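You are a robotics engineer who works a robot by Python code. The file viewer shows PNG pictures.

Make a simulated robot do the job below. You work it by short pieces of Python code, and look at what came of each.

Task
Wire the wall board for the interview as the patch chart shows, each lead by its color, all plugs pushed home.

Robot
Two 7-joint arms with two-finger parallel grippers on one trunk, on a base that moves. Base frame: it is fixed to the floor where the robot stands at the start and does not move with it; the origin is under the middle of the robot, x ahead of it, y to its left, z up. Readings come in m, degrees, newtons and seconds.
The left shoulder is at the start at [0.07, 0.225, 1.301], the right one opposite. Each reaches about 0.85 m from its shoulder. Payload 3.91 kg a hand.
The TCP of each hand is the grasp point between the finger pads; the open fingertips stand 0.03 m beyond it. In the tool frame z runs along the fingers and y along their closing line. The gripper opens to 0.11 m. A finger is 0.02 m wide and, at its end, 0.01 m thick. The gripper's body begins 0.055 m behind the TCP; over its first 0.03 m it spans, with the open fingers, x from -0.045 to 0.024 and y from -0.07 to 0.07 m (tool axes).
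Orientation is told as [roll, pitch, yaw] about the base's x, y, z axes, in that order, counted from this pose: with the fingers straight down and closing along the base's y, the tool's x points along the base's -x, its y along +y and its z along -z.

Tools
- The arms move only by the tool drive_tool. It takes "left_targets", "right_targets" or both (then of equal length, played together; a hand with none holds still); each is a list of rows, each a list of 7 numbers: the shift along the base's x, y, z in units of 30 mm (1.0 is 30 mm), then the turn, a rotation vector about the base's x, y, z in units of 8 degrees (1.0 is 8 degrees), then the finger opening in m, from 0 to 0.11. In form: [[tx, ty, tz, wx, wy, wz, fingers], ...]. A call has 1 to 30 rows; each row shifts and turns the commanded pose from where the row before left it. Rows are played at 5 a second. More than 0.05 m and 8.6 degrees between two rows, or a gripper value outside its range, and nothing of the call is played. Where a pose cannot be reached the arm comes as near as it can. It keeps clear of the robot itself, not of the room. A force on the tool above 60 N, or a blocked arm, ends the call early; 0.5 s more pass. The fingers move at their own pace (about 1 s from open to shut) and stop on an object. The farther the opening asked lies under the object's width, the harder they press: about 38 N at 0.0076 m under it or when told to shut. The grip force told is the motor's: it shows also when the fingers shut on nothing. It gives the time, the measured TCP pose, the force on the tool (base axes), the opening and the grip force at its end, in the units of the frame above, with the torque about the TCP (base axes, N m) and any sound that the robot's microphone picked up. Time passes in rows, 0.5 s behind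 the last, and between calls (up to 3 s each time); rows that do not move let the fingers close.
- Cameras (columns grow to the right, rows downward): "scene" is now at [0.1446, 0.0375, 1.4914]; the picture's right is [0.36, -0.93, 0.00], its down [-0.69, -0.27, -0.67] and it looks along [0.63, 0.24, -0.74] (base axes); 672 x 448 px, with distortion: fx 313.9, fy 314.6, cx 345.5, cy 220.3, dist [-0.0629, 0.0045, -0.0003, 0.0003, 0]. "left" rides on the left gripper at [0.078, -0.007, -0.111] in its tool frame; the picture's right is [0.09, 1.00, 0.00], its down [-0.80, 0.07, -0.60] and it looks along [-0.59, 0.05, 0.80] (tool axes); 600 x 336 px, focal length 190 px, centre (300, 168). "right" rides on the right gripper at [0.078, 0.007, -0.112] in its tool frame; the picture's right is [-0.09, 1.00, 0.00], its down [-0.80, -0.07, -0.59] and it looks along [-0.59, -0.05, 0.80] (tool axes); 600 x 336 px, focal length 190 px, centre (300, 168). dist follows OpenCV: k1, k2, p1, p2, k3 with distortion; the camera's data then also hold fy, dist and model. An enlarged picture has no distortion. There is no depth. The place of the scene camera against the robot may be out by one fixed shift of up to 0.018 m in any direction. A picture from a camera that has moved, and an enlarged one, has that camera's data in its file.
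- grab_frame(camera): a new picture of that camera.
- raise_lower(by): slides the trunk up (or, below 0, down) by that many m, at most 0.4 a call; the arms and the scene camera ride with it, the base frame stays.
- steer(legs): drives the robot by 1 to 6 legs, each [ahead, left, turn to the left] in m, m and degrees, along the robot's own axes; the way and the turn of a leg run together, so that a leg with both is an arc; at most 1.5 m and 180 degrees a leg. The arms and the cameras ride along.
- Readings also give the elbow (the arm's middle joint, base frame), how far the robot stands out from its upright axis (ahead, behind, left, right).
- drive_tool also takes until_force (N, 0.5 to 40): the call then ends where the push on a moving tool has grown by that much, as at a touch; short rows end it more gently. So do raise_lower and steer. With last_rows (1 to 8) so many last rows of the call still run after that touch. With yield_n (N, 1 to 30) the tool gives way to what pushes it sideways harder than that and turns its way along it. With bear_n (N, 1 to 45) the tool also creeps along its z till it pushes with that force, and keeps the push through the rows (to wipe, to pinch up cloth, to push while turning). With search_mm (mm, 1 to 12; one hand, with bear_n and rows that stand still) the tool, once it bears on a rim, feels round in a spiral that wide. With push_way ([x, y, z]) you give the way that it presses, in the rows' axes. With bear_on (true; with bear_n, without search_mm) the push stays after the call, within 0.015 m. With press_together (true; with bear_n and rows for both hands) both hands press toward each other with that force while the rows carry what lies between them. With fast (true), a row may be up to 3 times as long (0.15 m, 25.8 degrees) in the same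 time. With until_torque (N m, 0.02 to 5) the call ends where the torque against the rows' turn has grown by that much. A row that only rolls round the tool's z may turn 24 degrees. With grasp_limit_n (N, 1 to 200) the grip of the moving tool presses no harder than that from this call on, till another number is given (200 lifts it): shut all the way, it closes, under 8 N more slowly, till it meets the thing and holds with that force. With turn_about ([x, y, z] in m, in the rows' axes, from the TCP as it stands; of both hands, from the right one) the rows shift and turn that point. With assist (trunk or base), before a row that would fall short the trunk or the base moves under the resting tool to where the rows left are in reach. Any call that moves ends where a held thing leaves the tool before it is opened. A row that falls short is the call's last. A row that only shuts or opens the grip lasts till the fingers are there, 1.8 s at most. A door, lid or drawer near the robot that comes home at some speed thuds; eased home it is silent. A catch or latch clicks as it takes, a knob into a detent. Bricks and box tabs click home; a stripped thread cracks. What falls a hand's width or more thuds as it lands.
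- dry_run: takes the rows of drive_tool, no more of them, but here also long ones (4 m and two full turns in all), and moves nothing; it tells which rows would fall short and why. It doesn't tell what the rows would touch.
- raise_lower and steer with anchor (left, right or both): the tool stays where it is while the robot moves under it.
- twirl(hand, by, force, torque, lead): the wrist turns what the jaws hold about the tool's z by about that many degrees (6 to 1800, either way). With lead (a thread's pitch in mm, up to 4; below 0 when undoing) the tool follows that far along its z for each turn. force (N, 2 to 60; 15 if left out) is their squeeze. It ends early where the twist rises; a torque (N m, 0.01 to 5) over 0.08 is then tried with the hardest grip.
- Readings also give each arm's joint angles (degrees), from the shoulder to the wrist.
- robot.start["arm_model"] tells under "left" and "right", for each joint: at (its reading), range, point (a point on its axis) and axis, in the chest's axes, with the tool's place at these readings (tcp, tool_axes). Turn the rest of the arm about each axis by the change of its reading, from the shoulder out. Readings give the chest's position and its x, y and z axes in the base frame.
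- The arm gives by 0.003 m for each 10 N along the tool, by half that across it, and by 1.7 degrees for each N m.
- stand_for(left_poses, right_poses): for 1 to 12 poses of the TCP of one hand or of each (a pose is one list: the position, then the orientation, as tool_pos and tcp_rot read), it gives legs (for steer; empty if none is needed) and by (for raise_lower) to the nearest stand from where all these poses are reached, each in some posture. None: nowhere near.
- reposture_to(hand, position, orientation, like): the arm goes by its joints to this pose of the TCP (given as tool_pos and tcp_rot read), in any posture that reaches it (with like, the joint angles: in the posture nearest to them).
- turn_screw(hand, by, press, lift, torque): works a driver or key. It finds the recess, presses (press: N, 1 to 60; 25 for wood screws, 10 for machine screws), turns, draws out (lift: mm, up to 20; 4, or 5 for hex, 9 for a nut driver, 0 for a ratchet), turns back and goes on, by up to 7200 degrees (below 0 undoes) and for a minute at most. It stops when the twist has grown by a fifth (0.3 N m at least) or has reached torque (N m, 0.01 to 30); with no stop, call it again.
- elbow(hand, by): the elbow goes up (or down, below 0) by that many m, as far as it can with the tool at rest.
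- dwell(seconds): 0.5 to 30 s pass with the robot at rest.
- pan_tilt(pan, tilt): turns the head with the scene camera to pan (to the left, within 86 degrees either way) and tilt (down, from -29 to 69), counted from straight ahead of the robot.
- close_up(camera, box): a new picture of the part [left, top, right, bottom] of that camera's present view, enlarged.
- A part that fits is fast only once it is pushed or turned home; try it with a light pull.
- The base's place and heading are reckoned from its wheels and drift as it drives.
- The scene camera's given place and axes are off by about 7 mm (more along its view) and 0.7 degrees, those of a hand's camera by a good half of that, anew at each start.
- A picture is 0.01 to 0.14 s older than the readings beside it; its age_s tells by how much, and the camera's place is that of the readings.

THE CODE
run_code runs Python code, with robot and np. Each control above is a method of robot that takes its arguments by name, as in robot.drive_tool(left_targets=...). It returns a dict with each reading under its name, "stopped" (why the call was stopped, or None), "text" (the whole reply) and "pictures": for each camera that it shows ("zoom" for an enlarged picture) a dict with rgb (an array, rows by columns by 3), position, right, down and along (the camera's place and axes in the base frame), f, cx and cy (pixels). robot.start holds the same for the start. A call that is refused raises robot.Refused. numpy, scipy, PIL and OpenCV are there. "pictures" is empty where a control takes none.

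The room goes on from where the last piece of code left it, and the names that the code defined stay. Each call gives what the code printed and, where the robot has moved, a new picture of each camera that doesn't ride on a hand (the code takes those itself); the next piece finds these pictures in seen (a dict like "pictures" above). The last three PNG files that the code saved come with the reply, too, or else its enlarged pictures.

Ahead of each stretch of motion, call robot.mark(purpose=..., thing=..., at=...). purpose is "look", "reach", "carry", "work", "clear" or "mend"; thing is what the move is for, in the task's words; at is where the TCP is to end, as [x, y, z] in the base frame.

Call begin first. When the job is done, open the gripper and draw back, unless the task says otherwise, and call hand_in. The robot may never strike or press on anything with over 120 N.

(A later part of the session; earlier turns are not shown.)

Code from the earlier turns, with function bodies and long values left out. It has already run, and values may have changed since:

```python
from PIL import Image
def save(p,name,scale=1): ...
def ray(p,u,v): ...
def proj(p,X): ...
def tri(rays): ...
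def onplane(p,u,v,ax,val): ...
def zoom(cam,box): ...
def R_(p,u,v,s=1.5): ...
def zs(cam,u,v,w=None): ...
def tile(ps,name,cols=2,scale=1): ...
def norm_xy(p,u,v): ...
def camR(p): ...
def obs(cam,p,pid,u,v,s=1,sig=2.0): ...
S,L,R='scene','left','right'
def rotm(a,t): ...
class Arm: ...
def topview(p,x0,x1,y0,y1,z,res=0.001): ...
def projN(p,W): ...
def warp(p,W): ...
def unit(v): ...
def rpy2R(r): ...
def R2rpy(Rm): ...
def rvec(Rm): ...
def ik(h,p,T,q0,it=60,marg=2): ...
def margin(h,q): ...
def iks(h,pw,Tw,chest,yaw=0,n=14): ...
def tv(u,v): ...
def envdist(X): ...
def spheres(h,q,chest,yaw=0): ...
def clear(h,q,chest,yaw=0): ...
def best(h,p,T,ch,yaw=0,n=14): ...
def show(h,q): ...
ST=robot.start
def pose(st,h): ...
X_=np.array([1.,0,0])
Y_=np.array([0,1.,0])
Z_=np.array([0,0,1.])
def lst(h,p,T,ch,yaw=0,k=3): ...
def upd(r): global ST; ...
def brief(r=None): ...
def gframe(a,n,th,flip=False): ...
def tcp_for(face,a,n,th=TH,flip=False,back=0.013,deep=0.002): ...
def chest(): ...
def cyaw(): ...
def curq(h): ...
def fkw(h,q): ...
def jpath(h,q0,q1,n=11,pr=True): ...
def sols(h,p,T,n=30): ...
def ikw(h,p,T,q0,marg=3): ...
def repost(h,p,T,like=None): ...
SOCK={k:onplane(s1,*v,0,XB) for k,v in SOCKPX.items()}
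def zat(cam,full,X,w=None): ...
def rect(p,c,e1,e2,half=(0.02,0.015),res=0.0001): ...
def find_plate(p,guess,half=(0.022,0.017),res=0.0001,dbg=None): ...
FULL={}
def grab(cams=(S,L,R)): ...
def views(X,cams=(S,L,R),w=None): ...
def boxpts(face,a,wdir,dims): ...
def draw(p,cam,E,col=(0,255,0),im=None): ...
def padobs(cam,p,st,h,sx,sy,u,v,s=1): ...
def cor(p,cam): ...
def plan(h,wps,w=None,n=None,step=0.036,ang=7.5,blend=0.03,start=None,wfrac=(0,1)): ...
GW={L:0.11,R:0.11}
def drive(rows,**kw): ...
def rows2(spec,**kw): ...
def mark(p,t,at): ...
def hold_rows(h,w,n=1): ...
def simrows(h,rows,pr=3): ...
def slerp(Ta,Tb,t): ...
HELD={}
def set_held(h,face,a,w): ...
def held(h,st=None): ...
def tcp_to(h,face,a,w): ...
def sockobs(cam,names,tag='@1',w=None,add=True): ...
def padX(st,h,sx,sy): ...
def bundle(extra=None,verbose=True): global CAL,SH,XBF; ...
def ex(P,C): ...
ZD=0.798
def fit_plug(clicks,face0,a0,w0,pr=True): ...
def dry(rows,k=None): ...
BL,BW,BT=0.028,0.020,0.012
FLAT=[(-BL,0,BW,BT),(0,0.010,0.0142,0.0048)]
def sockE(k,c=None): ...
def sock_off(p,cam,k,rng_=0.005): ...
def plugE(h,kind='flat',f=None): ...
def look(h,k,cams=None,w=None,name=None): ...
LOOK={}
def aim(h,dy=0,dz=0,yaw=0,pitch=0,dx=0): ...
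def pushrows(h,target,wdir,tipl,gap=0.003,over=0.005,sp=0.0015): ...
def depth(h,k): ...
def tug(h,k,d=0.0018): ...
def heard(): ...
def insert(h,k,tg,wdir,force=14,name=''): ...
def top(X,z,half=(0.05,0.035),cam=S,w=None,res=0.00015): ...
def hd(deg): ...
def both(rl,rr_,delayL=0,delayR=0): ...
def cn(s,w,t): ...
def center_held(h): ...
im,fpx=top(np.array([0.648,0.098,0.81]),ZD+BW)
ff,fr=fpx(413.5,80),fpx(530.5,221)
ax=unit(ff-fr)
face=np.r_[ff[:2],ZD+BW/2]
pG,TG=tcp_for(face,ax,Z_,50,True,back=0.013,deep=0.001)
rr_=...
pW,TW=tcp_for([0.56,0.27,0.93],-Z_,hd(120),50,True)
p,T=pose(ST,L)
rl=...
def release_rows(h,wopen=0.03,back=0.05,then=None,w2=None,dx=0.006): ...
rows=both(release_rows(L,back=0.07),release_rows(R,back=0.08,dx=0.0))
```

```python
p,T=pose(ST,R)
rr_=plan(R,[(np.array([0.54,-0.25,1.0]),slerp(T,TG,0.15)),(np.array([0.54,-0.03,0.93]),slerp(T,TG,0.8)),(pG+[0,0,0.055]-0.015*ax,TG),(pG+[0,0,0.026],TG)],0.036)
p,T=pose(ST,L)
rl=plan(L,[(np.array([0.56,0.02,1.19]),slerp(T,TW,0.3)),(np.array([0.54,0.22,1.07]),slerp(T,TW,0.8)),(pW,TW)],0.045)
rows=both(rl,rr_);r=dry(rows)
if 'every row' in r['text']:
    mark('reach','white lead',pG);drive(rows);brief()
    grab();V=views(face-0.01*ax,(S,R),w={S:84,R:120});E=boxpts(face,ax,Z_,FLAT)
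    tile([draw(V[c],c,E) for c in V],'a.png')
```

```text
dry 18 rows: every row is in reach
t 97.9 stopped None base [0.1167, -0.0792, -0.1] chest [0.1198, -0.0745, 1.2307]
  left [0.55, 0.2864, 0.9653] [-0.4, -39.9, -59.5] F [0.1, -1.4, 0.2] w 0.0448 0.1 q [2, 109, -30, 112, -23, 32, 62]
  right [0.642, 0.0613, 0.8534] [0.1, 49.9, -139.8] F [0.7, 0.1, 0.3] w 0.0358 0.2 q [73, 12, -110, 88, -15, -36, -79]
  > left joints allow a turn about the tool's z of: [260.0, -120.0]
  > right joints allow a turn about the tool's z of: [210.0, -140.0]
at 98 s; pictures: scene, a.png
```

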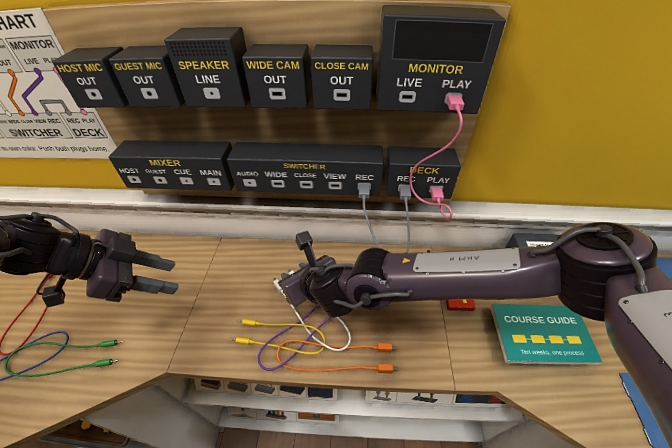

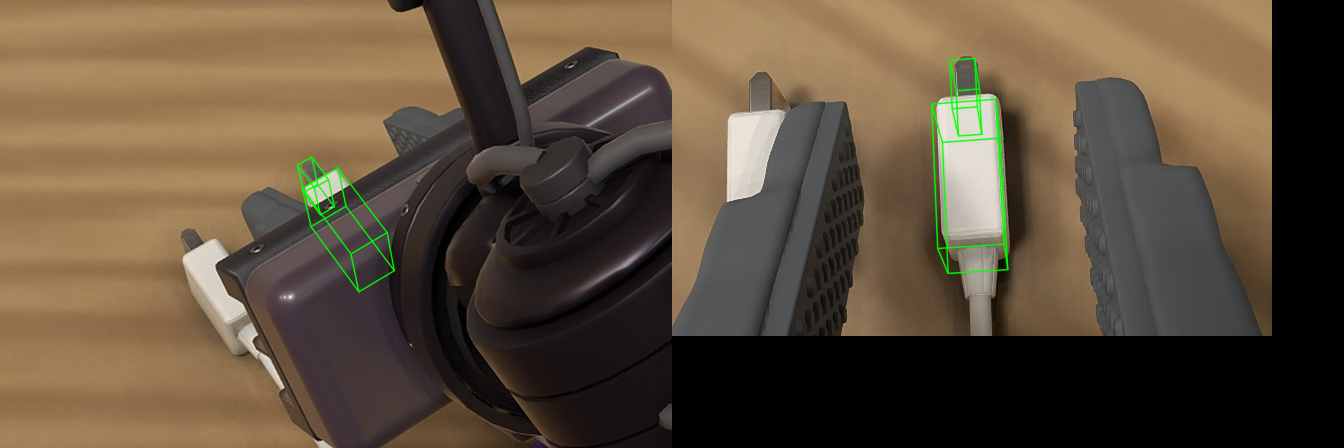

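```python
face=face+0.001*ax-0.0005*np.cross(Z_,ax);pG,TG=tcp_for(face,ax,Z_,50,True,back=0.013,deep=0.001)
drive({R:plan(R,[(pG,TG)],step=0.012)+hold_rows(R,0.0)});brief()
set_held(R,face,ax,Z_);center_held(R)
grab();V=views(face-0.01*ax,(R,),w={R:100});save({'rgb':draw(V[R],R,plugE(R))},'b.png')
pH,TH_=tcp_to(R,[0.66,0.02,1.285],X_,-Y_)
pm,_=tcp_to(R,[0.61,0.0,1.10],X_,-Y_)
rows=plan(R,[(pG+[-0.01,-0.008,0.06],TG),(pm,slerp(TG,TH_,0.7)),(pH,TH_)],step=0.022)
r=dry({R:rows})
if 0.0095<ST['right_grip_width']<0.0125 and 'every row' in r['text']:
    mark('carry','white lead',pH);drive({R:rows});brief()
    grab();tile([FULL[L],FULL[R]],'a.png')
```

```text
t 100.0 stopped None base [0.1166, -0.0792, -0.1] chest [0.1187, -0.0744, 1.2312]
  left [0.5496, 0.2866, 0.9652] [-0.4, -39.9, -59.5] F [-0.8, 0.0, 0.0] w 0.0448 0.0 q [2, 109, -29, 112, -23, 32, 62]
  right [0.6444, 0.0649, 0.8261] [0.0, 50.0, -140.3] F [-1.1, 1.2, 2.7] w 0.011 38.0 q [71, 10, -112, 83, -11, -35, -81]
  > right joints allow a turn about the tool's z of: [210.0, -130.0]
dry 24 rows: every row is in reach
t 105.3 stopped None base [0.1167, -0.0792, -0.1] chest [0.1207, -0.0749, 1.2302]
  left [0.5499, 0.2865, 0.9652] [-0.4, -39.9, -59.5] F [0.5, -0.2, -0.1] w 0.0448 0.0 q [1, 110, -29, 112, -22, 32, 62]
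  right [0.6243, 0.0029, 1.2848] [-89.8, 0.0, 130.2] F [-0.3, -0.5, -1.9] w 0.011 38.4 q [78, 35, -64, 124, -23, -46, 3]
  > right joints allow a turn about the tool's z of: [180.0, -240.0]
at 105 s; pictures: scene, b.png, a.png
```

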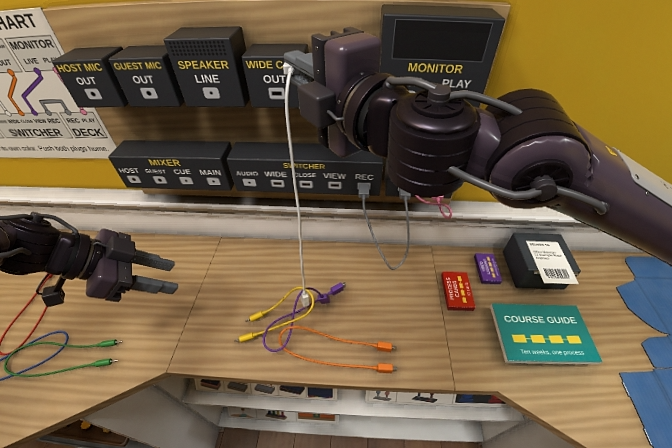

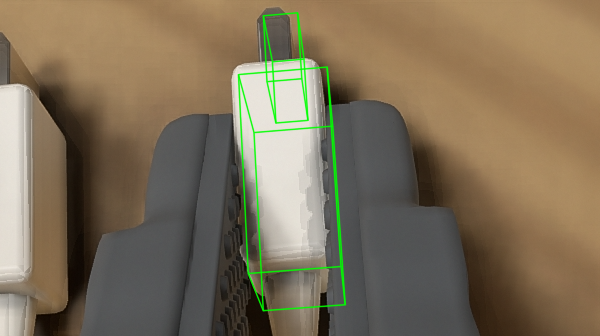

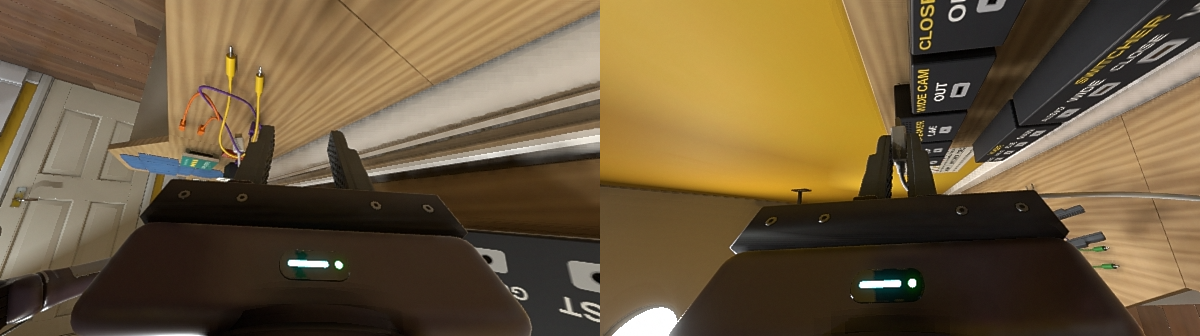

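```python
grab();tile([zs(S,305,320,170),zs(S,308,300,60),zs(L,230,150,110),zs(L,232,155,50)],'a.png')
```

```text
at 105 s; pictures: a.png
```

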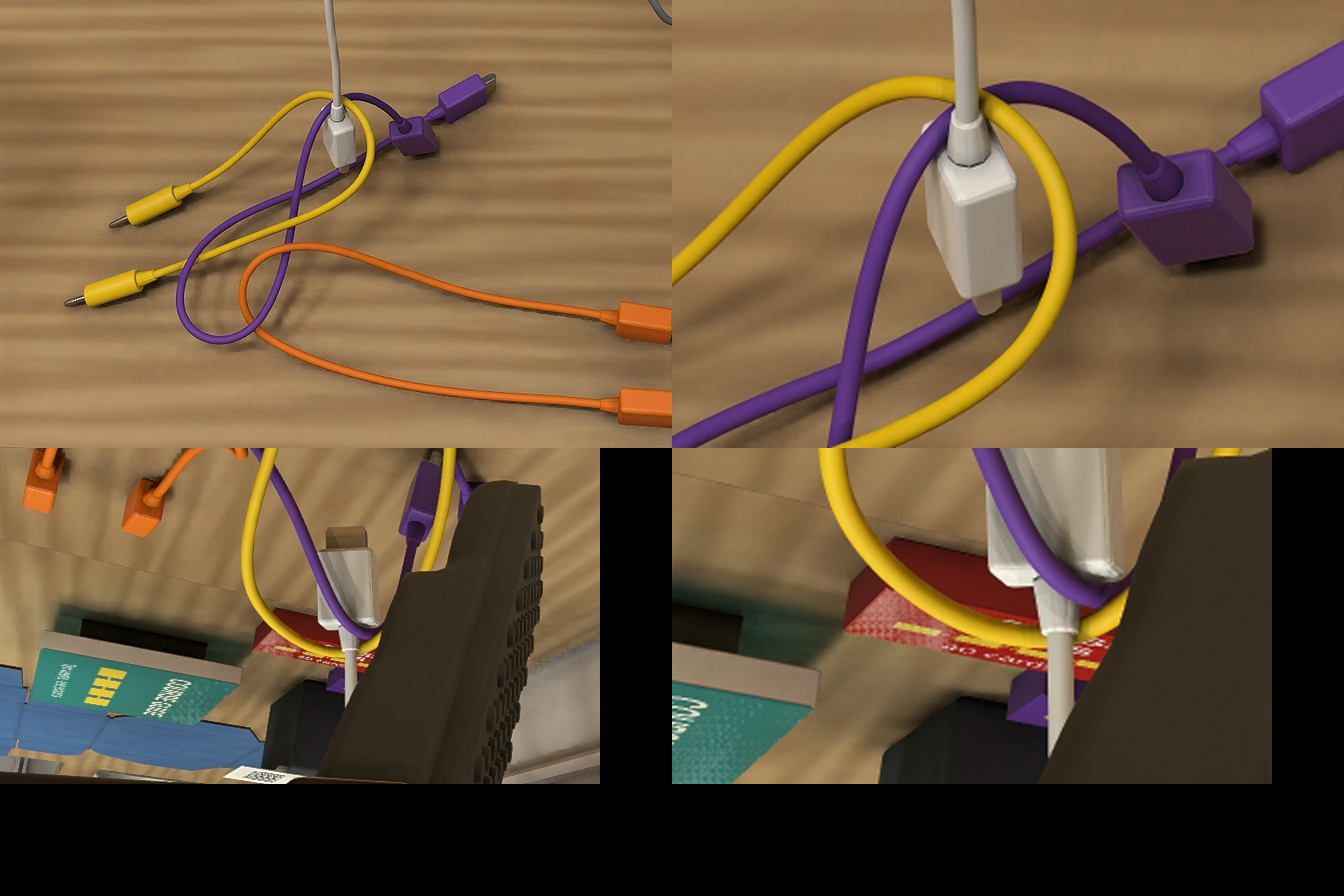

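```python
A1=zs(S,308,300,60);A2=zs(L,230,150,110)
def tr(*l): return tri([ray(cor(p,c),u,v) for c,p,u,v in l])
print('relief top',tr((S,A1,295,120),(L,A2,350,200)))
print('tip',tr((S,A1,312,305),(L,A2,346,80)))
print('P2 relief',tr((S,A1,480,160),(L,A2,411,97)))
print('held',held(R)[0])
fd,ad,wd=fit_plug([(S,A1,cn('r',1,1),250,127),(S,A1,cn('r',-1,1),290,198),(S,A1,cn('r',-1,-1),346,180),(S,A1,cn('f',-1,1),297,301),(S,A1,cn('f',-1,-1),350,280),(S,A1,cn('f',1,1),255,232),
  (L,A2,cn('f',-1,1),317,102),(L,A2,cn('f',1,1),373,100),(L,A2,cn('r',-1,1),318,176),(L,A2,cn('r',1,1),378,173)],np.array([0.59,0.02,0.86]),-Z_,hd(20)) if False else (0,0,0)
fd,ad,wd=fit_plug([(S,A1,cn('r',1,-1),250,127),(S,A1,cn('r',-1,-1),290,198),(S,A1,cn('r',-1,1),346,180),(S,A1,cn('f',-1,-1),297,301),(S,A1,cn('f',-1,1),350,280),(S,A1,cn('f',1,-1),255,232),
  (L,A2,cn('f',-1,-1),317,102),(L,A2,cn('f',1,-1),373,100),(L,A2,cn('r',-1,-1),318,176),(L,A2,cn('r',1,-1),378,173)],np.array([0.59,0.02,0.86]),-Z_,hd(20))
E=boxpts(fd,ad,wd,FLAT);tile([draw(A1,S,E),draw(A2,L,E)],'a.png')
```

```text
relief top (array([0.5716, 0.0319, 0.9015]), [0.00027451315519340884, 0.00027451315519355716])
tip (array([0.5629, 0.0317, 0.8563]), [0.0018712757934840297, 0.001871275793484226])
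P2 relief (array([0.5973, 0.0057, 0.8462]), [0.00015740303272684665, 0.00015740303272682732])
held [0.6592 0.0211 1.2847]
face [0.5654 0.0328 0.8656] a [-0.1909  0.0259 -0.9813] w [ 0.8475  0.5088 -0.1514] rms px 3.2
at 105 s; pictures: a.png
```

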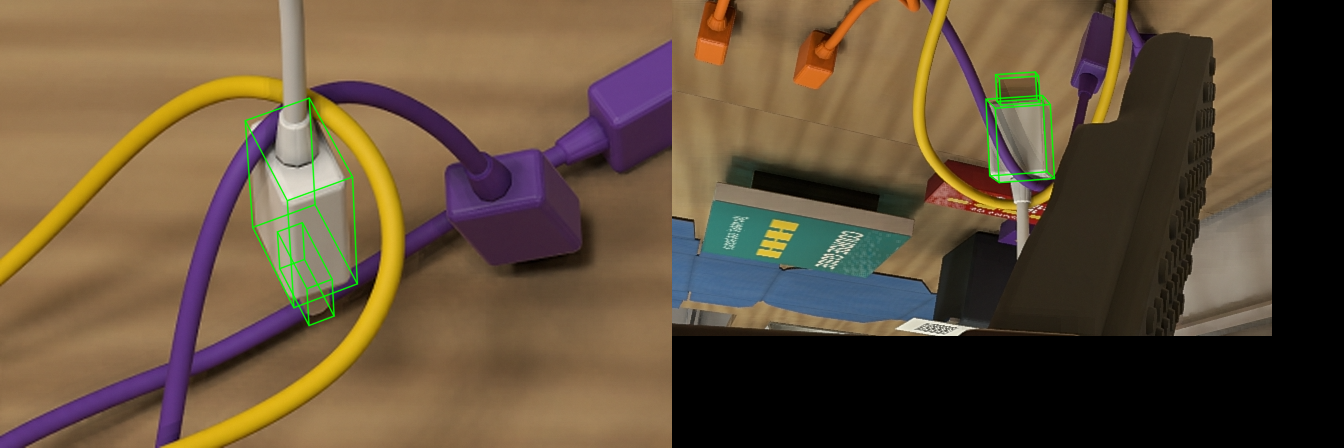

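```python
p,T=pose(ST,R)
mark('mend','white lead, to shed the hooked cords',p+[0.025,0.03,-0.095])
drive({R:plan(R,[(p+[0.005,0.005,-0.05],T),(p+[0.025,0.03,-0.095],T)],step=0.012)});brief()
grab();tile([zs(S,305,320,170),zs(S,308,305,70),zs(L,230,135,110)],'a.png')
```

```text
t 108.0 stopped None base [0.1167, -0.0792, -0.1] chest [0.1201, -0.0753, 1.2309]
  left [0.5499, 0.2865, 0.9651] [-0.4, -39.9, -59.5] F [-0.5, -0.2, -0.8] w 0.0448 0.0 q [1, 110, -29, 112, -22, 32, 62]
  right [0.6515, 0.0301, 1.1897] [-90.0, 0.0, 130.1] F [0.3, -0.1, 0.1] w 0.011 38.1 q [72, 32, -82, 117, 8, -43, -20]
  > right joints allow a turn about the tool's z of: [190.0, -220.0]
at 108 s; pictures: scene, a.png
```

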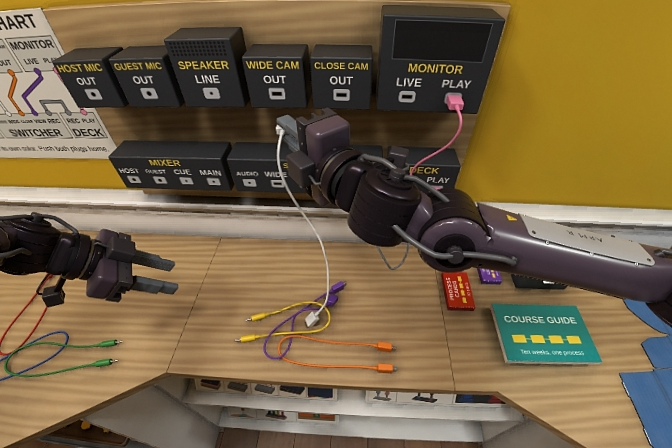

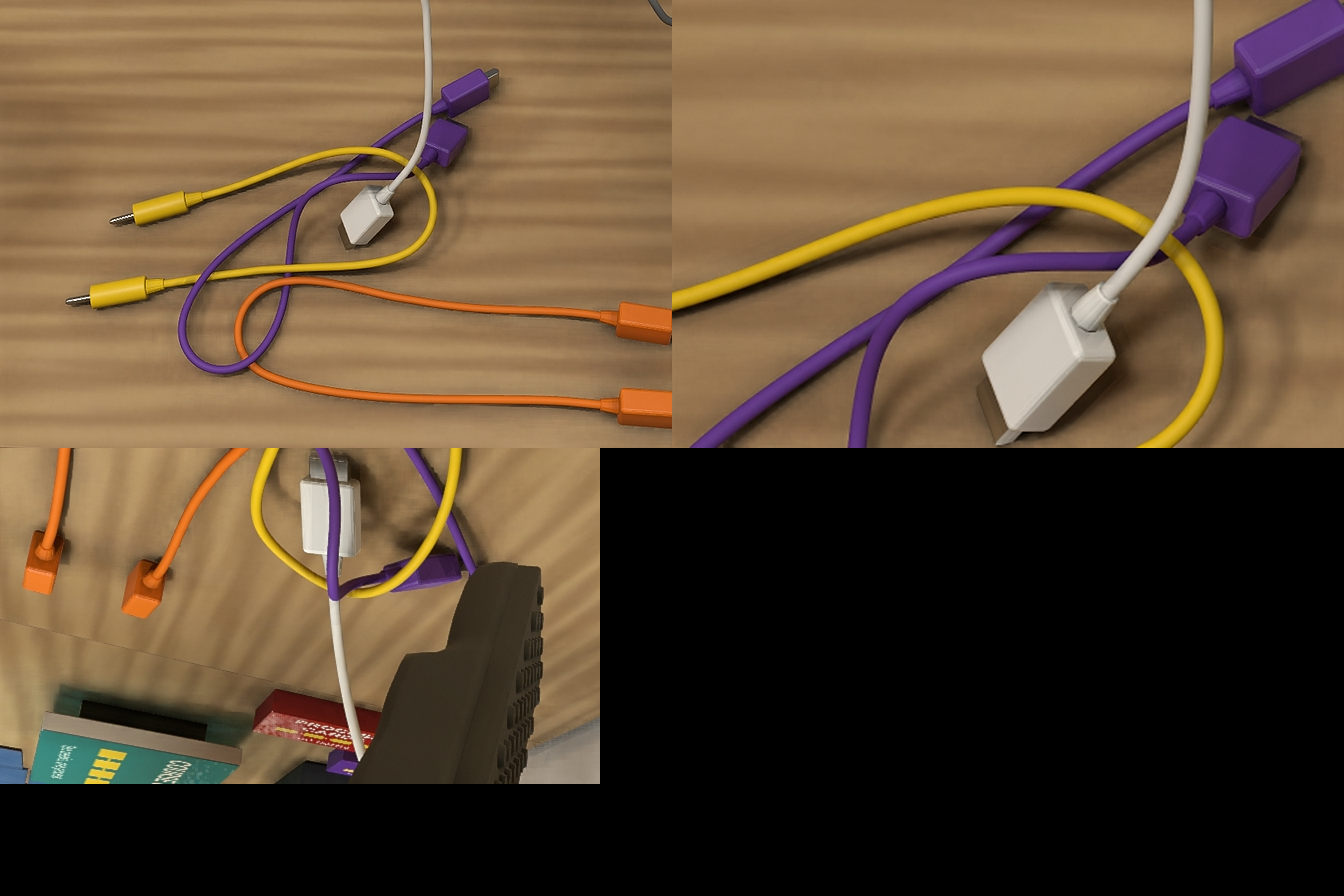

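```python
p,T=pose(ST,R);f=held(R)[0]
W=[(p+np.array(x)-f,T) for x in([0.605,0.02,1.205],[0.595,0.01,1.28],[0.655,0.02,1.30])]
rows=plan(R,W,step=0.018,blend=0.02);r=dry({R:rows})
if 'every row' in r['text']:
    mark('carry','white lead',W[-1][0]);drive({R:rows});brief()
```

```text
dry 14 rows: every row is in reach
t 111.4 stopped None base [0.1167, -0.0792, -0.1] chest [0.1198, -0.0758, 1.2302]
  left [0.5502, 0.2861, 0.9654] [-0.4, -39.9, -59.5] F [-0.5, 0.0, -0.8] w 0.0448 0.1 q [1, 110, -29, 112, -22, 32, 62]
  right [0.6176, 0.0035, 1.2989] [-90.0, 0.0, 130.1] F [-0.1, -0.5, -1.1] w 0.011 38.1 q [77, 33, -59, 124, -30, -47, 6]
  > right joints allow a turn about the tool's z of: [160.0, -240.0]
at 112 s; pictures: scene
```

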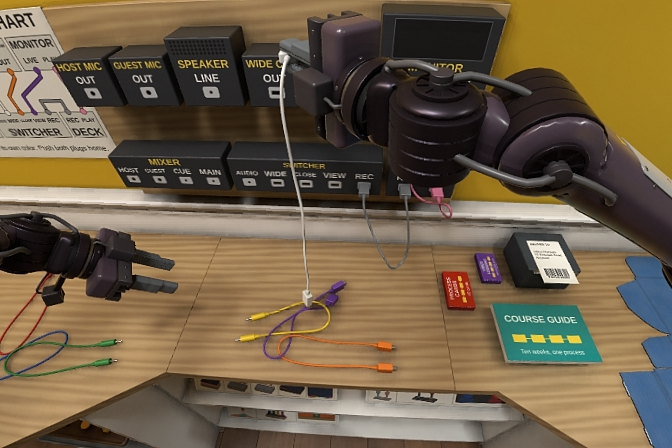

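```python
grab();Xd=np.array([0.565,0.025,0.895])
V=views(Xd,(S,L),w={S:66,L:70});tile([V[S],V[L]],'a.png')
```

```text
at 114 s; pictures: a.png
```

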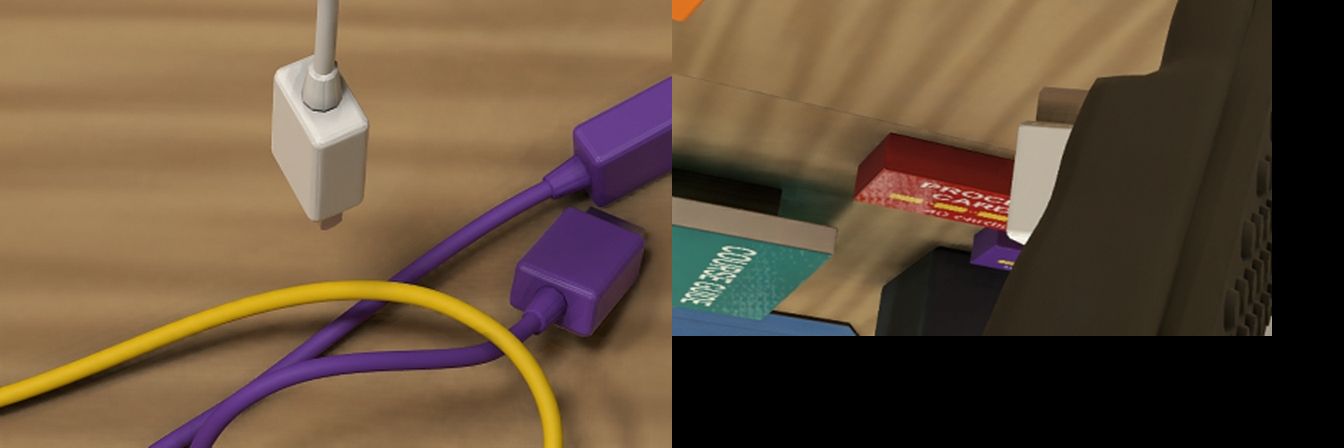

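```python
fd,ad,wd=fit_plug([(S,V[S],cn('r',1,-1),273,76),(S,V[S],cn('r',-1,-1),316,147),(S,V[S],cn('r',-1,1),370,122),(S,V[S],cn('f',1,-1),271,152),(S,V[S],cn('f',-1,-1),314,224),(S,V[S],cn('f',-1,1),364,198),
  (L,V[L],cn('f',-1,-1),347,124),(L,V[L],cn('r',-1,-1),334,232)],Xd,-Z_,hd(30))
E=boxpts(fd,ad,wd,FLAT);tile([draw(V[c],c,E) for c in V],'a.png')
nn=-wd
for th in(50,45):
    pD,TD=tcp_for(fd,ad,nn,th,True,back=0.0135,deep=0.003);print(th,[show(L,q) for q in sols(L,pD,TD)[:9:3]])
    rowsL=plan(L,[(pD+0.05*nn+[-0.02,0.09,0.02],slerp(pose(ST,L)[1],TD,0.7)),(pD+0.06*nn+[0,0.01,0.005],TD),(pD+0.03*nn,TD)],0.045)
    pI,TI=tcp_for(SOCK['wide']+[-0.024,0,0],X_,Y_,th,True)
    r2=plan(L,[(pD,TD)],start=(pD+0.03*nn,TD));r3=plan(L,[(pI+[-0.055,0,-0.025],slerp(TD,TI,0.75)),(pI,TI)],start=(pD,TD))
    simrows(L,rowsL+r2+r3,5);r=dry({L:rowsL+r2+r3})
```

```text
face [0.5836 0.0316 0.8816] a [-0.0276  0.0977 -0.9948] w [0.8131 0.5811 0.0345] rms px 2.7
50 ['[111, -8, -133, 106, -78, -11, -125] m5', '[35, 27, -69, 113, 4, -113, 90] m2', '[34, 27, -67, 113, 2, -113, 91] m2']
   0 True [0.548 0.277 0.964] [2, 110, -31, 114, -21, 28, 65] m30 clear 0.131
   5 True [0.528 0.168 0.948] [5, 94, -29, 139, -31, -28, 98] m4 clear 0.17
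   10 True [0.514 0.055 0.931] [-2, 14, -23, 131, -73, -107, 109] m7 clear 0.153
   12 False [0.52  0.011 0.923] [30, 32, -68, 124, -6, -112, 96] m3 clear 0.133
   13 False [ 0.533 -0.002  0.919] [30, 30, -67, 119, -6, -112, 99] m3 clear 0.117
   14 False [0.547 0.001 0.916] [28, 28, -63, 116, -10, -112, 101] m3 clear 0.117
   15 False [0.553 0.006 0.917] [29, 28, -62, 116, -10, -112, 100] m3 clear 0.12
   16 False [0.565 0.014 0.917] [34, 28, -67, 114, 0, -112, 93] m3 clear 0.126
   17 False [0.571 0.019 0.917] [34, 27, -66, 113, 0, -112, 92] m3 clear 0.127
   18 False [0.572 0.021 0.92 ] [36, 29, -69, 114, 0, -112, 91] m3 clear 0.126
   20 True [0.577 0.033 0.931] [42, 33, -76, 117, -7, -111, 93] m4 clear 0.119
   25 True [0.591 0.064 0.963] [72, 42, -106, 124, -35, -103, 112] m12 clear 0.109
   30 True [0.605 0.096 0.994] [103, 26, -144, 125, -72, -104, 155] m3 clear 0.128
   31 False [0.608 0.103 1.   ] [101, 27, -144, 124, -81, -109, 159] m3 clear 0.136
   32 False [0.611 0.109 1.007] [101, 27, -144, 124, -81, -112, 154] m3 clear 0.138
   33 False [0.62  0.111 1.012] [102, 25, -144, 124, -81, -112, 149] m3 clear 0.142
   34 False [0.631 0.111 1.017] [103, 23, -144, 124, -81, -112, 145] m3 clear 0.145
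   35 False [0.642 0.111 1.022] [104, 21, -144, 124, -81, -112, 141] m3 clear 0.149
   36 False [0.653 0.111 1.028] [105, 19, -144, 124, -81, -112, 137] m3 clear 0.152
   37 False [0.662 0.111 1.032] [106, 18, -144, 124, -81, -112, 133] m3 clear 0.155
   38 False [0.667 0.111 1.034] [107, 17, -144, 124, -81, -112, 131] m3 clear 0.157
left least clearance [ 0.109 25.   ] least margin 3 end [107, 17, -144, 124, -81, -112, 131] m3
dry 39 rows: left hand would fall short: row 5, 6, 7, 8, 9, 10, 11, 12, 13, 14, 15, 17, 18, 19, 20 (row 5: joint 5 at its end (1 is at the shoulder); short by 0.033 m and 10.0 degrees; another posture of the arm reaches the last pose; with assist the robot looks for a place from which the rows are in reach)
45 ['[112, -15, -137, 106, -78, -10, -120] m6']
   0 True [0.548 0.277 0.964] [2, 110, -31, 114, -21, 28, 65] m30 clear 0.131
   5 True [0.527 0.167 0.947] [6, 96, -33, 140, -25, -30, 94] m4 clear 0.164
   7 False [0.518 0.122 0.94 ] [-5, 56, -15, 141, -55, -63, 99] m3 clear 0.158
   10 True [0.512 0.054 0.929] [8, 32, -39, 133, -54, -104, 111] m11 clear 0.143
   12 False [0.519 0.01  0.921] [45, 36, -88, 124, 12, -112, 94] m3 clear 0.117
   13 False [ 0.532 -0.002  0.917] [44, 34, -86, 118, 12, -112, 96] m3 clear 0.103
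   14 False [0.545 0.    0.914] [44, 32, -85, 116, 12, -112, 94] m3 clear 0.103
   15 False [0.551 0.005 0.915] [44, 32, -84, 115, 12, -112, 94] m3 clear 0.105
   16 False [0.564 0.013 0.915] [42, 30, -79, 114, 7, -112, 94] m3 clear 0.111
   17 False [0.57  0.018 0.915] [39, 29, -74, 113, 0, -112, 97] m3 clear 0.113
   18 False [0.571 0.02  0.918] [41, 30, -77, 114, 0, -112, 97] m3 clear 0.112
   19 False [0.573 0.026 0.923] [46, 32, -82, 115, 0, -112, 96] m3 clear 0.109
   20 True [0.576 0.032 0.93 ] [50, 34, -87, 117, -4, -111, 98] m4 clear 0.105
   25 True [0.592 0.065 0.962] [81, 38, -119, 124, -32, -103, 119] m11 clear 0.097
   30 False [0.607 0.098 0.994] [99, 26, -144, 122, -81, -111, 164] m3 clear 0.121
   31 False [0.61  0.104 1.   ] [100, 26, -144, 123, -81, -112, 159] m3 clear 0.133
   32 False [0.613 0.111 1.007] [102, 25, -144, 124, -81, -112, 154] m3 clear 0.142
   33 False [0.621 0.113 1.012] [103, 23, -144, 125, -81, -112, 150] m3 clear 0.146
   34 False [0.633 0.113 1.017] [104, 21, -144, 124, -81, -112, 146] m3 clear 0.15
   35 False [0.644 0.113 1.022] [105, 20, -144, 125, -81, -112, 141] m3 clear 0.153
   36 False [0.655 0.113 1.028] [106, 18, -144, 125, -81, -112, 137] m3 clear 0.157
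   37 False [0.664 0.113 1.032] [107, 17, -144, 125, -81, -112, 134] m3 clear 0.16
   38 False [0.669 0.113 1.034] [108, 16, -144, 126, -81, -112, 132] m3 clear 0.161
left least clearance [ 0.097 24.   ] least margin 3 end [108, 16, -144, 126, -81, -112, 132] m3
dry 39 rows: left hand would fall short: row 7, 8, 16, 17, 18, 19, 20 (row 7: joint 6 at its end (1 is at the shoulder); short by 0.018 m and 6.0 degrees; another posture of the arm reaches the last pose; with assist the robot looks for a place from which the rows are in reach)
at 114 s; pictures: scene, a.png
```

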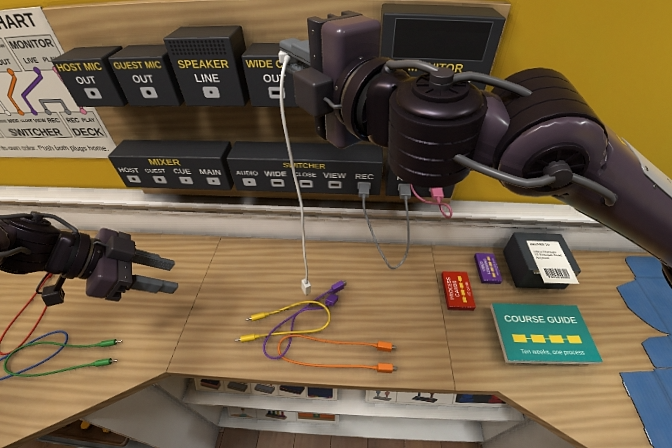

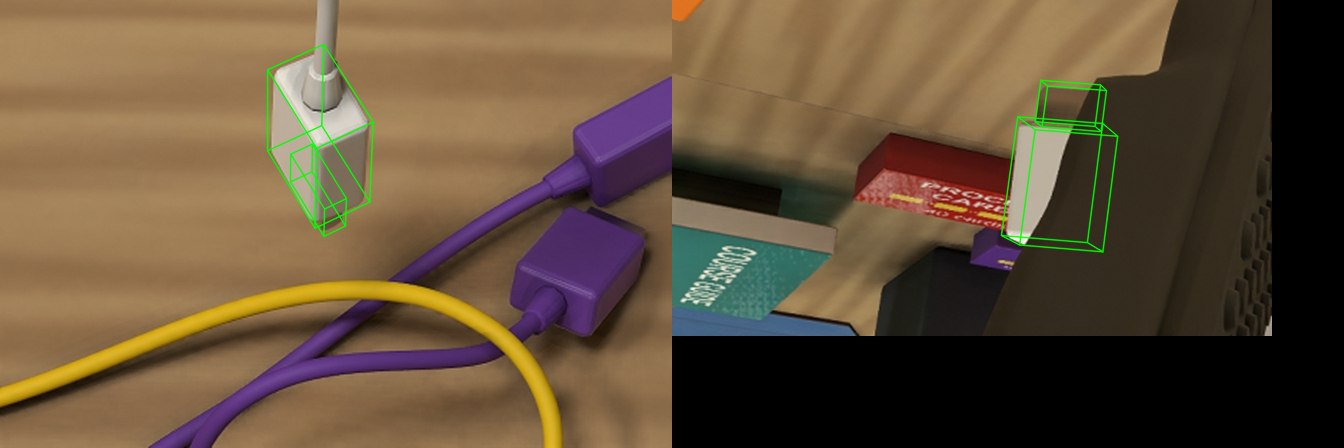

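```python
for dy in(0.07,0.12):
    f2=fd+[0.0,dy,0];th=50
    pD,TD=tcp_for(f2,ad,nn,th,True,back=0.0135,deep=0.003);print(dy,[show(L,q) for q in sols(L,pD,TD)[:9:3]])
    rowsL=plan(L,[(pD+0.04*nn+[-0.01,0.07,0.02],slerp(pose(ST,L)[1],TD,0.7)),(pD+0.05*nn+[0,0.005,0.005],TD),(pD+0.03*nn,TD)],0.045)
    pI,TI=tcp_for(SOCK['wide']+[-0.024,0,0],X_,Y_,th,True)
    r2=plan(L,[(pD,TD)],start=(pD+0.03*nn,TD));r3=plan(L,[(pI+[-0.055,0.02,-0.025],slerp(TD,TI,0.75)),(pI,TI)],start=(pD,TD))
    r=dry({L:rowsL+r2+r3})
n2=-np.cross(ad,wd);print('narrow',n2)
for th,nI in((52,Z_),(55,-Z_)):
    pD,TD=tcp_for(fd,ad,n2,th,True,back=0.0135,deep=0.003)
    rowsL=plan(L,[(pD+0.03*n2,TD)],0.045)
    pI,TI=tcp_for(SOCK['wide']+[-0.024,0,0],X_,nI,th,True);print([show(L,q) for q in sols(L,pI,TI)[:9:3]])
    r2=plan(L,[(pD,TD)],start=(pD+0.03*n2,TD));r3=plan(L,[(pI+[-0.055,0.0,-0.025],slerp(TD,TI,0.75)),(pI,TI)],start=(pD,TD))
    simrows(L,rowsL+r2+r3,0);r=dry({L:rowsL+r2+r3})
```

```text
0.07 ['[28, 39, -61, 120, 5, -107, 85] m7', '[112, 4, -136, 114, -77, -19, -128] m7', '[53, 41, -94, 118, 50, -111, 63] m3']
dry 39 rows: left hand would fall short: row 5, 6, 7, 8, 9, 10, 11, 12, 13, 14, 15, 16, 17, 18, 19, 20 (row 5: joint 5 at its end (1 is at the shoulder); short by 0.007 m and 3.0 degrees; another posture of the arm reaches the last pose; with assist the robot looks for a place from which the rows are in reach)
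0.12 ['[14, 42, -42, 124, -9, -102, 87] m13', '[8, 32, -28, 123, -37, -104, 101] m11', '[57, 47, -101, 120, 66, -109, 50] m6']
dry 39 rows: left hand would fall short: row 6, 7, 8, 9, 10, 11, 12, 13, 14, 16, 17, 18, 19, 20 (row 6: joint 5 at its end (1 is at the shoulder); short by 0.025 m and 10.0 degrees; another posture of the arm reaches the last pose; with assist the robot looks for a place from which the rows are in reach)
narrow [-0.5814  0.808   0.0955]
['[99, 54, -100, 123, -61, -44, -30] m21', '[81, 55, -79, 122, -68, -49, -36] m16', '[15, 13, -27, 124, 51, -83, 158] m13']
left least clearance [ 0.08 31.  ] least margin 3 end [-46, 144, 38, 124, -42, -34, -14] m3
dry 32 rows: every row is in reach
['[-1, 19, -33, 97, 43, 29, 17] m40', '[-5, 13, -25, 98, 32, 32, 11] m35', '[-9, 5, -15, 99, 17, 35, 3] m27']
left least clearance [ 0.066 26.   ] least margin 3 end [-63, 144, 10, 114, 81, -51, 74] m3
dry 27 rows: every row is in reach
at 114 s; pictures: scene
```

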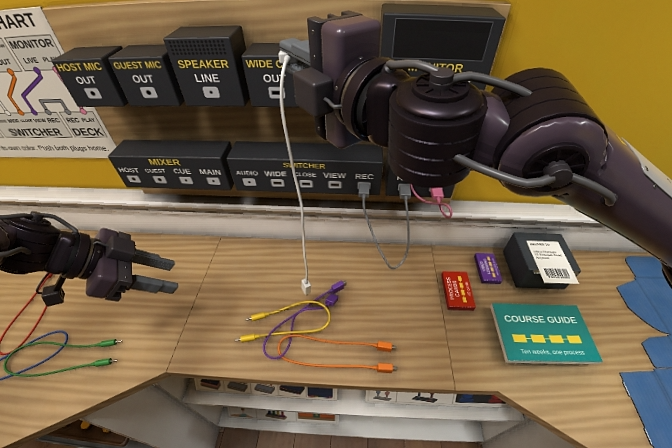

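```python
nn=n2;pD,TD=tcp_for(fd,ad,nn,52,True,back=0.0135,deep=0.003)
rowsL=plan(L,[(pD+0.07*nn+[0,0.02,0.01],TD),(pD+0.03*nn,TD)],0.05)
mark('reach',"white lead's second plug",pD);drive({L:rowsL});brief()
grab();V=views(fd-0.01*ad,(S,L),w={S:60,L:100});tile([draw(V[c],c,E) for c in V],'a.png')
```

```text
t 116.8 stopped None base [0.1167, -0.0792, -0.1] chest [0.1202, -0.0769, 1.2325]
  left [0.5583, 0.0655, 0.9235] [2.2, -32.6, -56.2] F [0.0, 0.6, -0.3] w 0.0497 0.1 q [-56, 129, 29, 126, -19, -8, 96]
  right [0.6178, 0.0029, 1.2997] [-90.0, 0.0, 130.1] F [0.9, -0.3, 0.7] w 0.0105 38.0 q [77, 33, -59, 124, -29, -47, 5]
  > left joints allow a turn about the tool's z of: [270.0, -80.0]
at 117 s; pictures: scene, a.png
```

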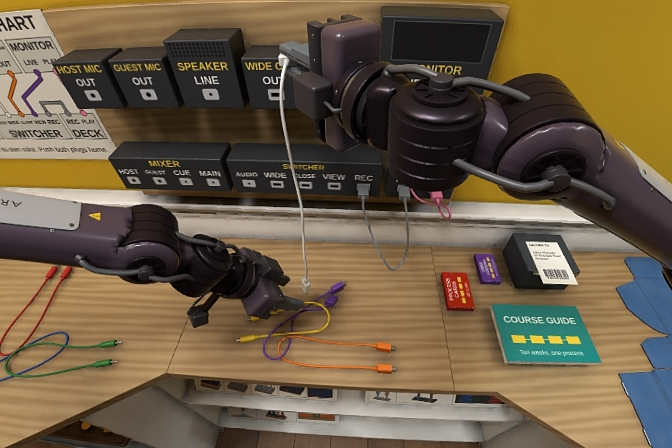

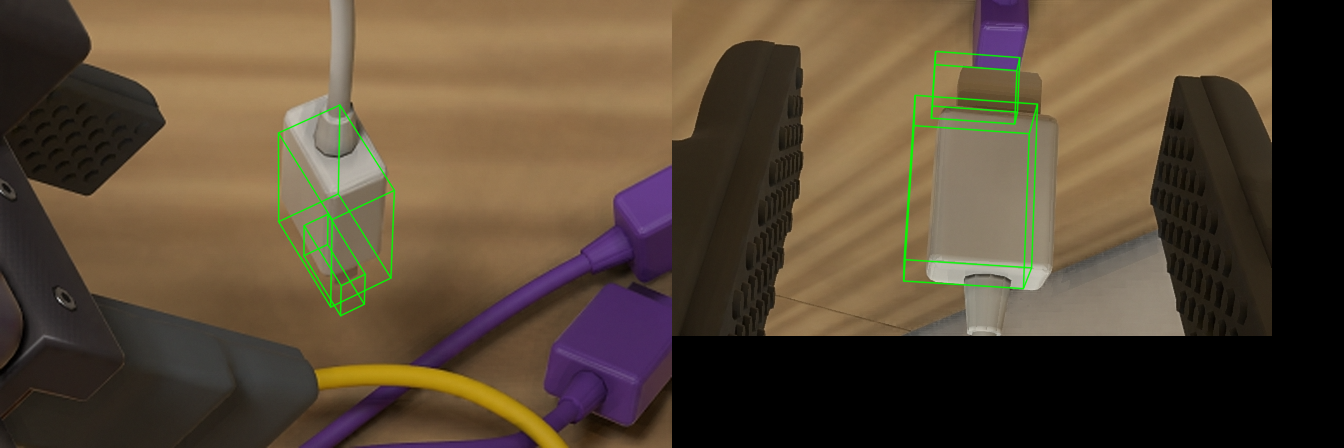

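```python
fd,ad,wd=fit_plug([(S,V[S],cn('r',1,-1),283,111),(S,V[S],cn('r',-1,-1),330,198),(S,V[S],cn('r',-1,1),387,166),(S,V[S],cn('f',1,-1),280,198),(S,V[S],cn('f',-1,-1),326,278),(S,V[S],cn('f',-1,1),380,249),
  (L,V[L],cn('f',-1,-1),268,108),(L,V[L],cn('f',1,-1),386,116),(L,V[L],cn('r',-1,-1),253,264),(L,V[L],cn('r',1,-1),381,270)],fd,ad,wd)
E=boxpts(fd,ad,wd,FLAT);ims=[draw(V[c],c,E) for c in V]
nn=-np.cross(ad,wd);pD,TD=tcp_for(fd,ad,nn,52,True,back=0.0145,deep=0.004)
drive({L:plan(L,[(pD,TD)],0.038,step=0.015)+hold_rows(L,0.0)});brief()
set_held(L,fd,ad,wd);f_,a_,w_=HELD[L];HELD[L]=(f_*[1,0,1],unit(a_*[1,0,1]),np.array([0,np.sign(w_[1]),0.]));print(HELD[L])
grab();V=views(fd-0.01*ad,(S,L),w={S:60,L:100});tile(ims+[draw(V[c],c,plugE(L)) for c in V],'a.png')
```

```text
face [0.588  0.0327 0.8821] a [-0.012   0.1041 -0.9945] w [0.8126 0.5806 0.0509] rms px 2.7
t 118.6 stopped None base [0.1167, -0.0792, -0.1] chest [0.1203, -0.077, 1.2325]
  left [0.5793, 0.0405, 0.9212] [3.8, -33.1, -56.3] F [-0.2, 0.0, 0.3] w 0.0189 38.3 q [-60, 136, 33, 122, -18, -9, 100]
  right [0.6177, 0.0028, 1.2997] [-90.0, 0.0, 130.1] F [0.8, -0.7, 0.0] w 0.0105 38.2 q [77, 33, -59, 124, -29, -48, 5]
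  > left joints allow a turn about the tool's z of: [280.0, -70.0]
(array([0.0119, 0.    , 0.039 ]), array([ 0.6212, -0.    ,  0.7836]), array([0., 1., 0.]))
at 119 s; pictures: scene, a.png
```

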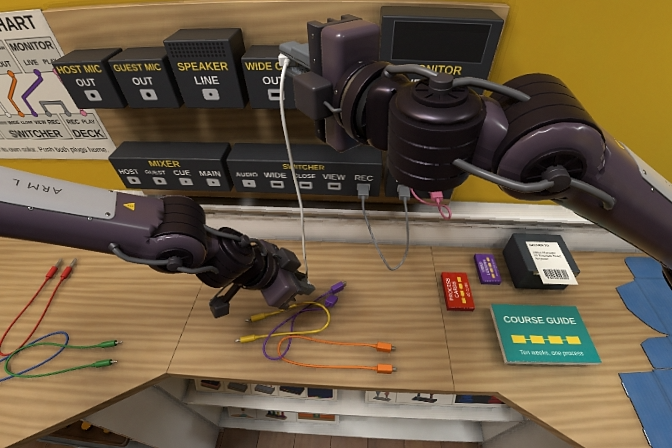

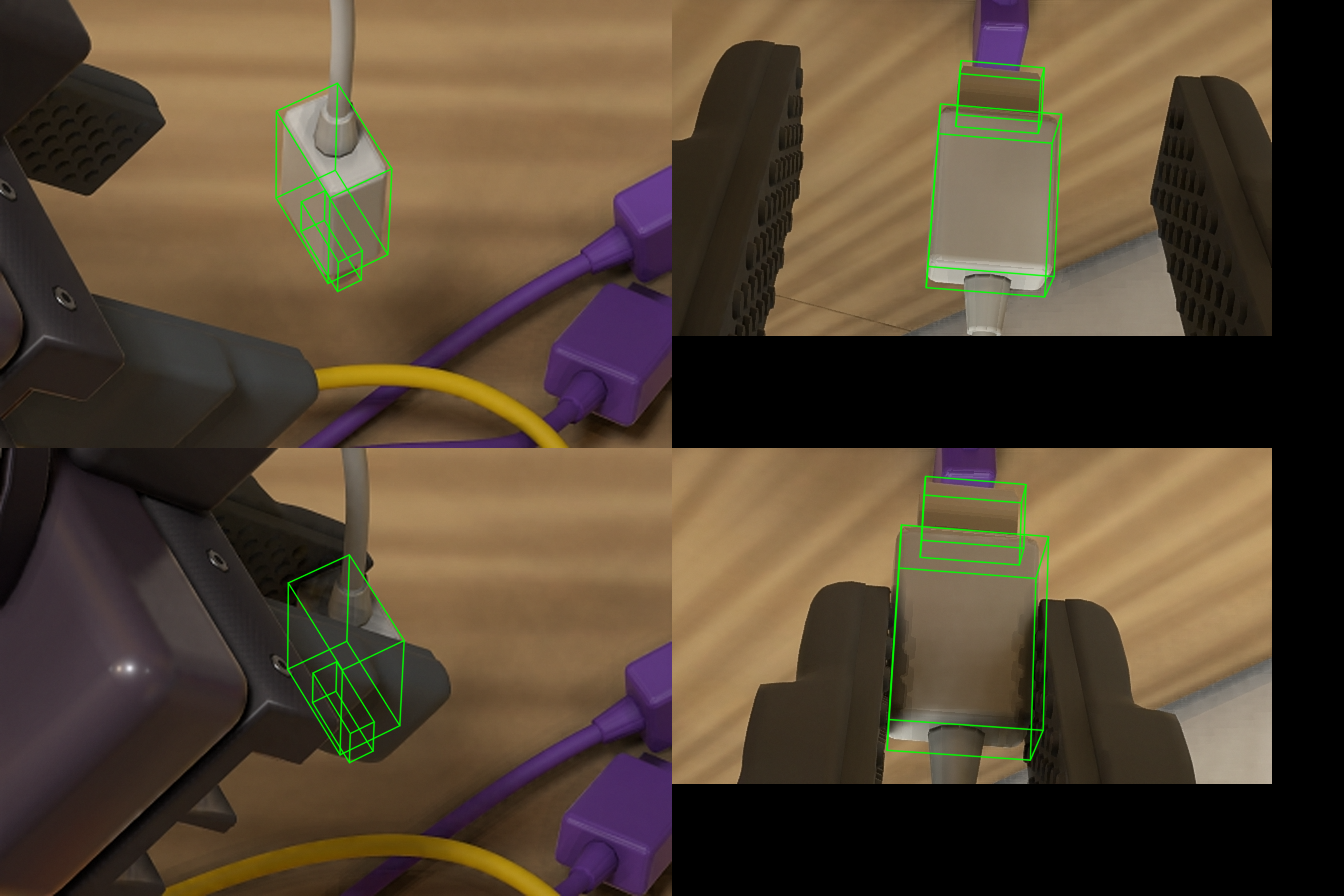

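```python
pLa,TLa=tcp_to(L,SOCK['wide']+[-0.024,0,0],X_,-Y_);print(TLa[:,2])
pRa,TRa=tcp_to(R,[0.625,-0.075,1.215],X_,-Y_)
rows=rows2({L:([(pLa+[-0.06,0.01,-0.04],slerp(pose(ST,L)[1],TLa,0.7)),(pLa,TLa)],),R:([(pRa+[0,0,0.04],TRa),(pRa,TRa)],)})
simrows(L,rows[L],2);r=dry(rows)
print([show(L,q) for q in sols(L,pLa,TLa,50)[:20:2]])
```

```text
[ 0.7836  0.     -0.6212]
   0 True [0.58  0.042 0.924] [-59, 136, 33, 122, -19, -9, 98] m6 clear 0.1
   2 True [0.584 0.051 0.936] [-55, 140, 32, 122, -23, -8, 91] m7 clear 0.095
   4 True [0.588 0.061 0.95 ] [-50, 144, 31, 123, -27, -8, 82] m3 clear 0.094
   6 True [0.592 0.071 0.963] [-49, 144, 34, 124, -34, -10, 71] m3 clear 0.097
   8 True [0.596 0.081 0.977] [-48, 144, 36, 125, -40, -13, 59] m3 clear 0.103
   10 True [0.6   0.091 0.991] [-47, 144, 37, 127, -44, -17, 47] m3 clear 0.111
   12 True [0.604 0.101 1.004] [-45, 144, 37, 129, -46, -22, 35] m3 clear 0.121
   14 True [0.619 0.102 1.018] [-45, 144, 38, 128, -47, -26, 21] m3 clear 0.108
   16 True [0.641 0.098 1.033] [-46, 144, 39, 126, -47, -30, 6] m3 clear 0.093
   18 True [0.661 0.095 1.046] [-46, 144, 38, 125, -43, -33, -10] m3 clear 0.082
   19 True [0.665 0.094 1.049] [-46, 144, 38, 124, -41, -34, -14] m3 clear 0.08
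left least clearance [ 0.08 19.  ] least margin 3 end [-46, 144, 38, 124, -41, -34, -14] m3
dry 20 rows: every row is in reach
['[95, 55, -96, 123, -62, -45, -32] m21', '[16, 9, -2, 122, -64, -83, -109] m20', '[16, 13, -27, 123, 57, -83, 153] m18', '[66, 53, -62, 121, -73, -53, -41] m11', '[62, 52, -57, 121, -74, -54, -43] m9', '[132, 39, -139, 124, -43, -35, -16] m7', '[19, 9, -1, 121, -78, -83, -97] m6', '[-47, 142, 40, 124, -43, -34, -15] m4', '[21, 11, -31, 120, 80, -83, 132] m4', '[47, 45, -40, 120, -81, -60, -49] m2']
at 119 s; pictures: scene
```

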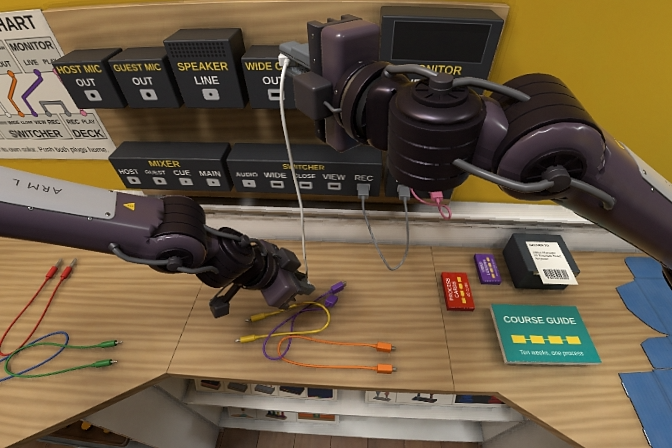

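```python
mark('carry','white lead',pLa);drive(rows);brief()
grab();ims=look(L,'wide',cams=(S,L,R),w={S:66,L:100,R:60});tile(ims+[LOOK[L][0][R]],'a.png')
```

```text
t 123.7 stopped None base [0.1167, -0.0792, -0.1] chest [0.1215, -0.0777, 1.2316]
  left [0.6655, 0.0925, 1.0491] [0.2, 52.0, -179.7] F [-0.1, 0.2, -0.4] w 0.0189 38.3 q [-48, 141, 42, 125, -45, -35, -15]
  right [0.5905, -0.0924, 1.2162] [-90.0, -0.1, 130.1] F [0.0, -0.1, 0.2] w 0.0105 37.9 q [57, 59, -60, 140, -6, -36, -12]
  > left joints allow a turn about the tool's z of: [160.0, -190.0]
  > right joints allow a turn about the tool's z of: [220.0, -170.0]
scene wide socket shift mm [-0.  -0.1 -0. ] score 0.62 tip px [347. 213.] face px [336. 248.]
left wide socket shift mm [ 0.   1.4 -2.2] score 0.53 tip px [304. 144.] face px [301. 207.]
right wide socket shift mm [0.  0.8 1.2] score 0.58 tip px [297. 148.] face px [309. 200.]
at 124 s; pictures: scene, a.png
```

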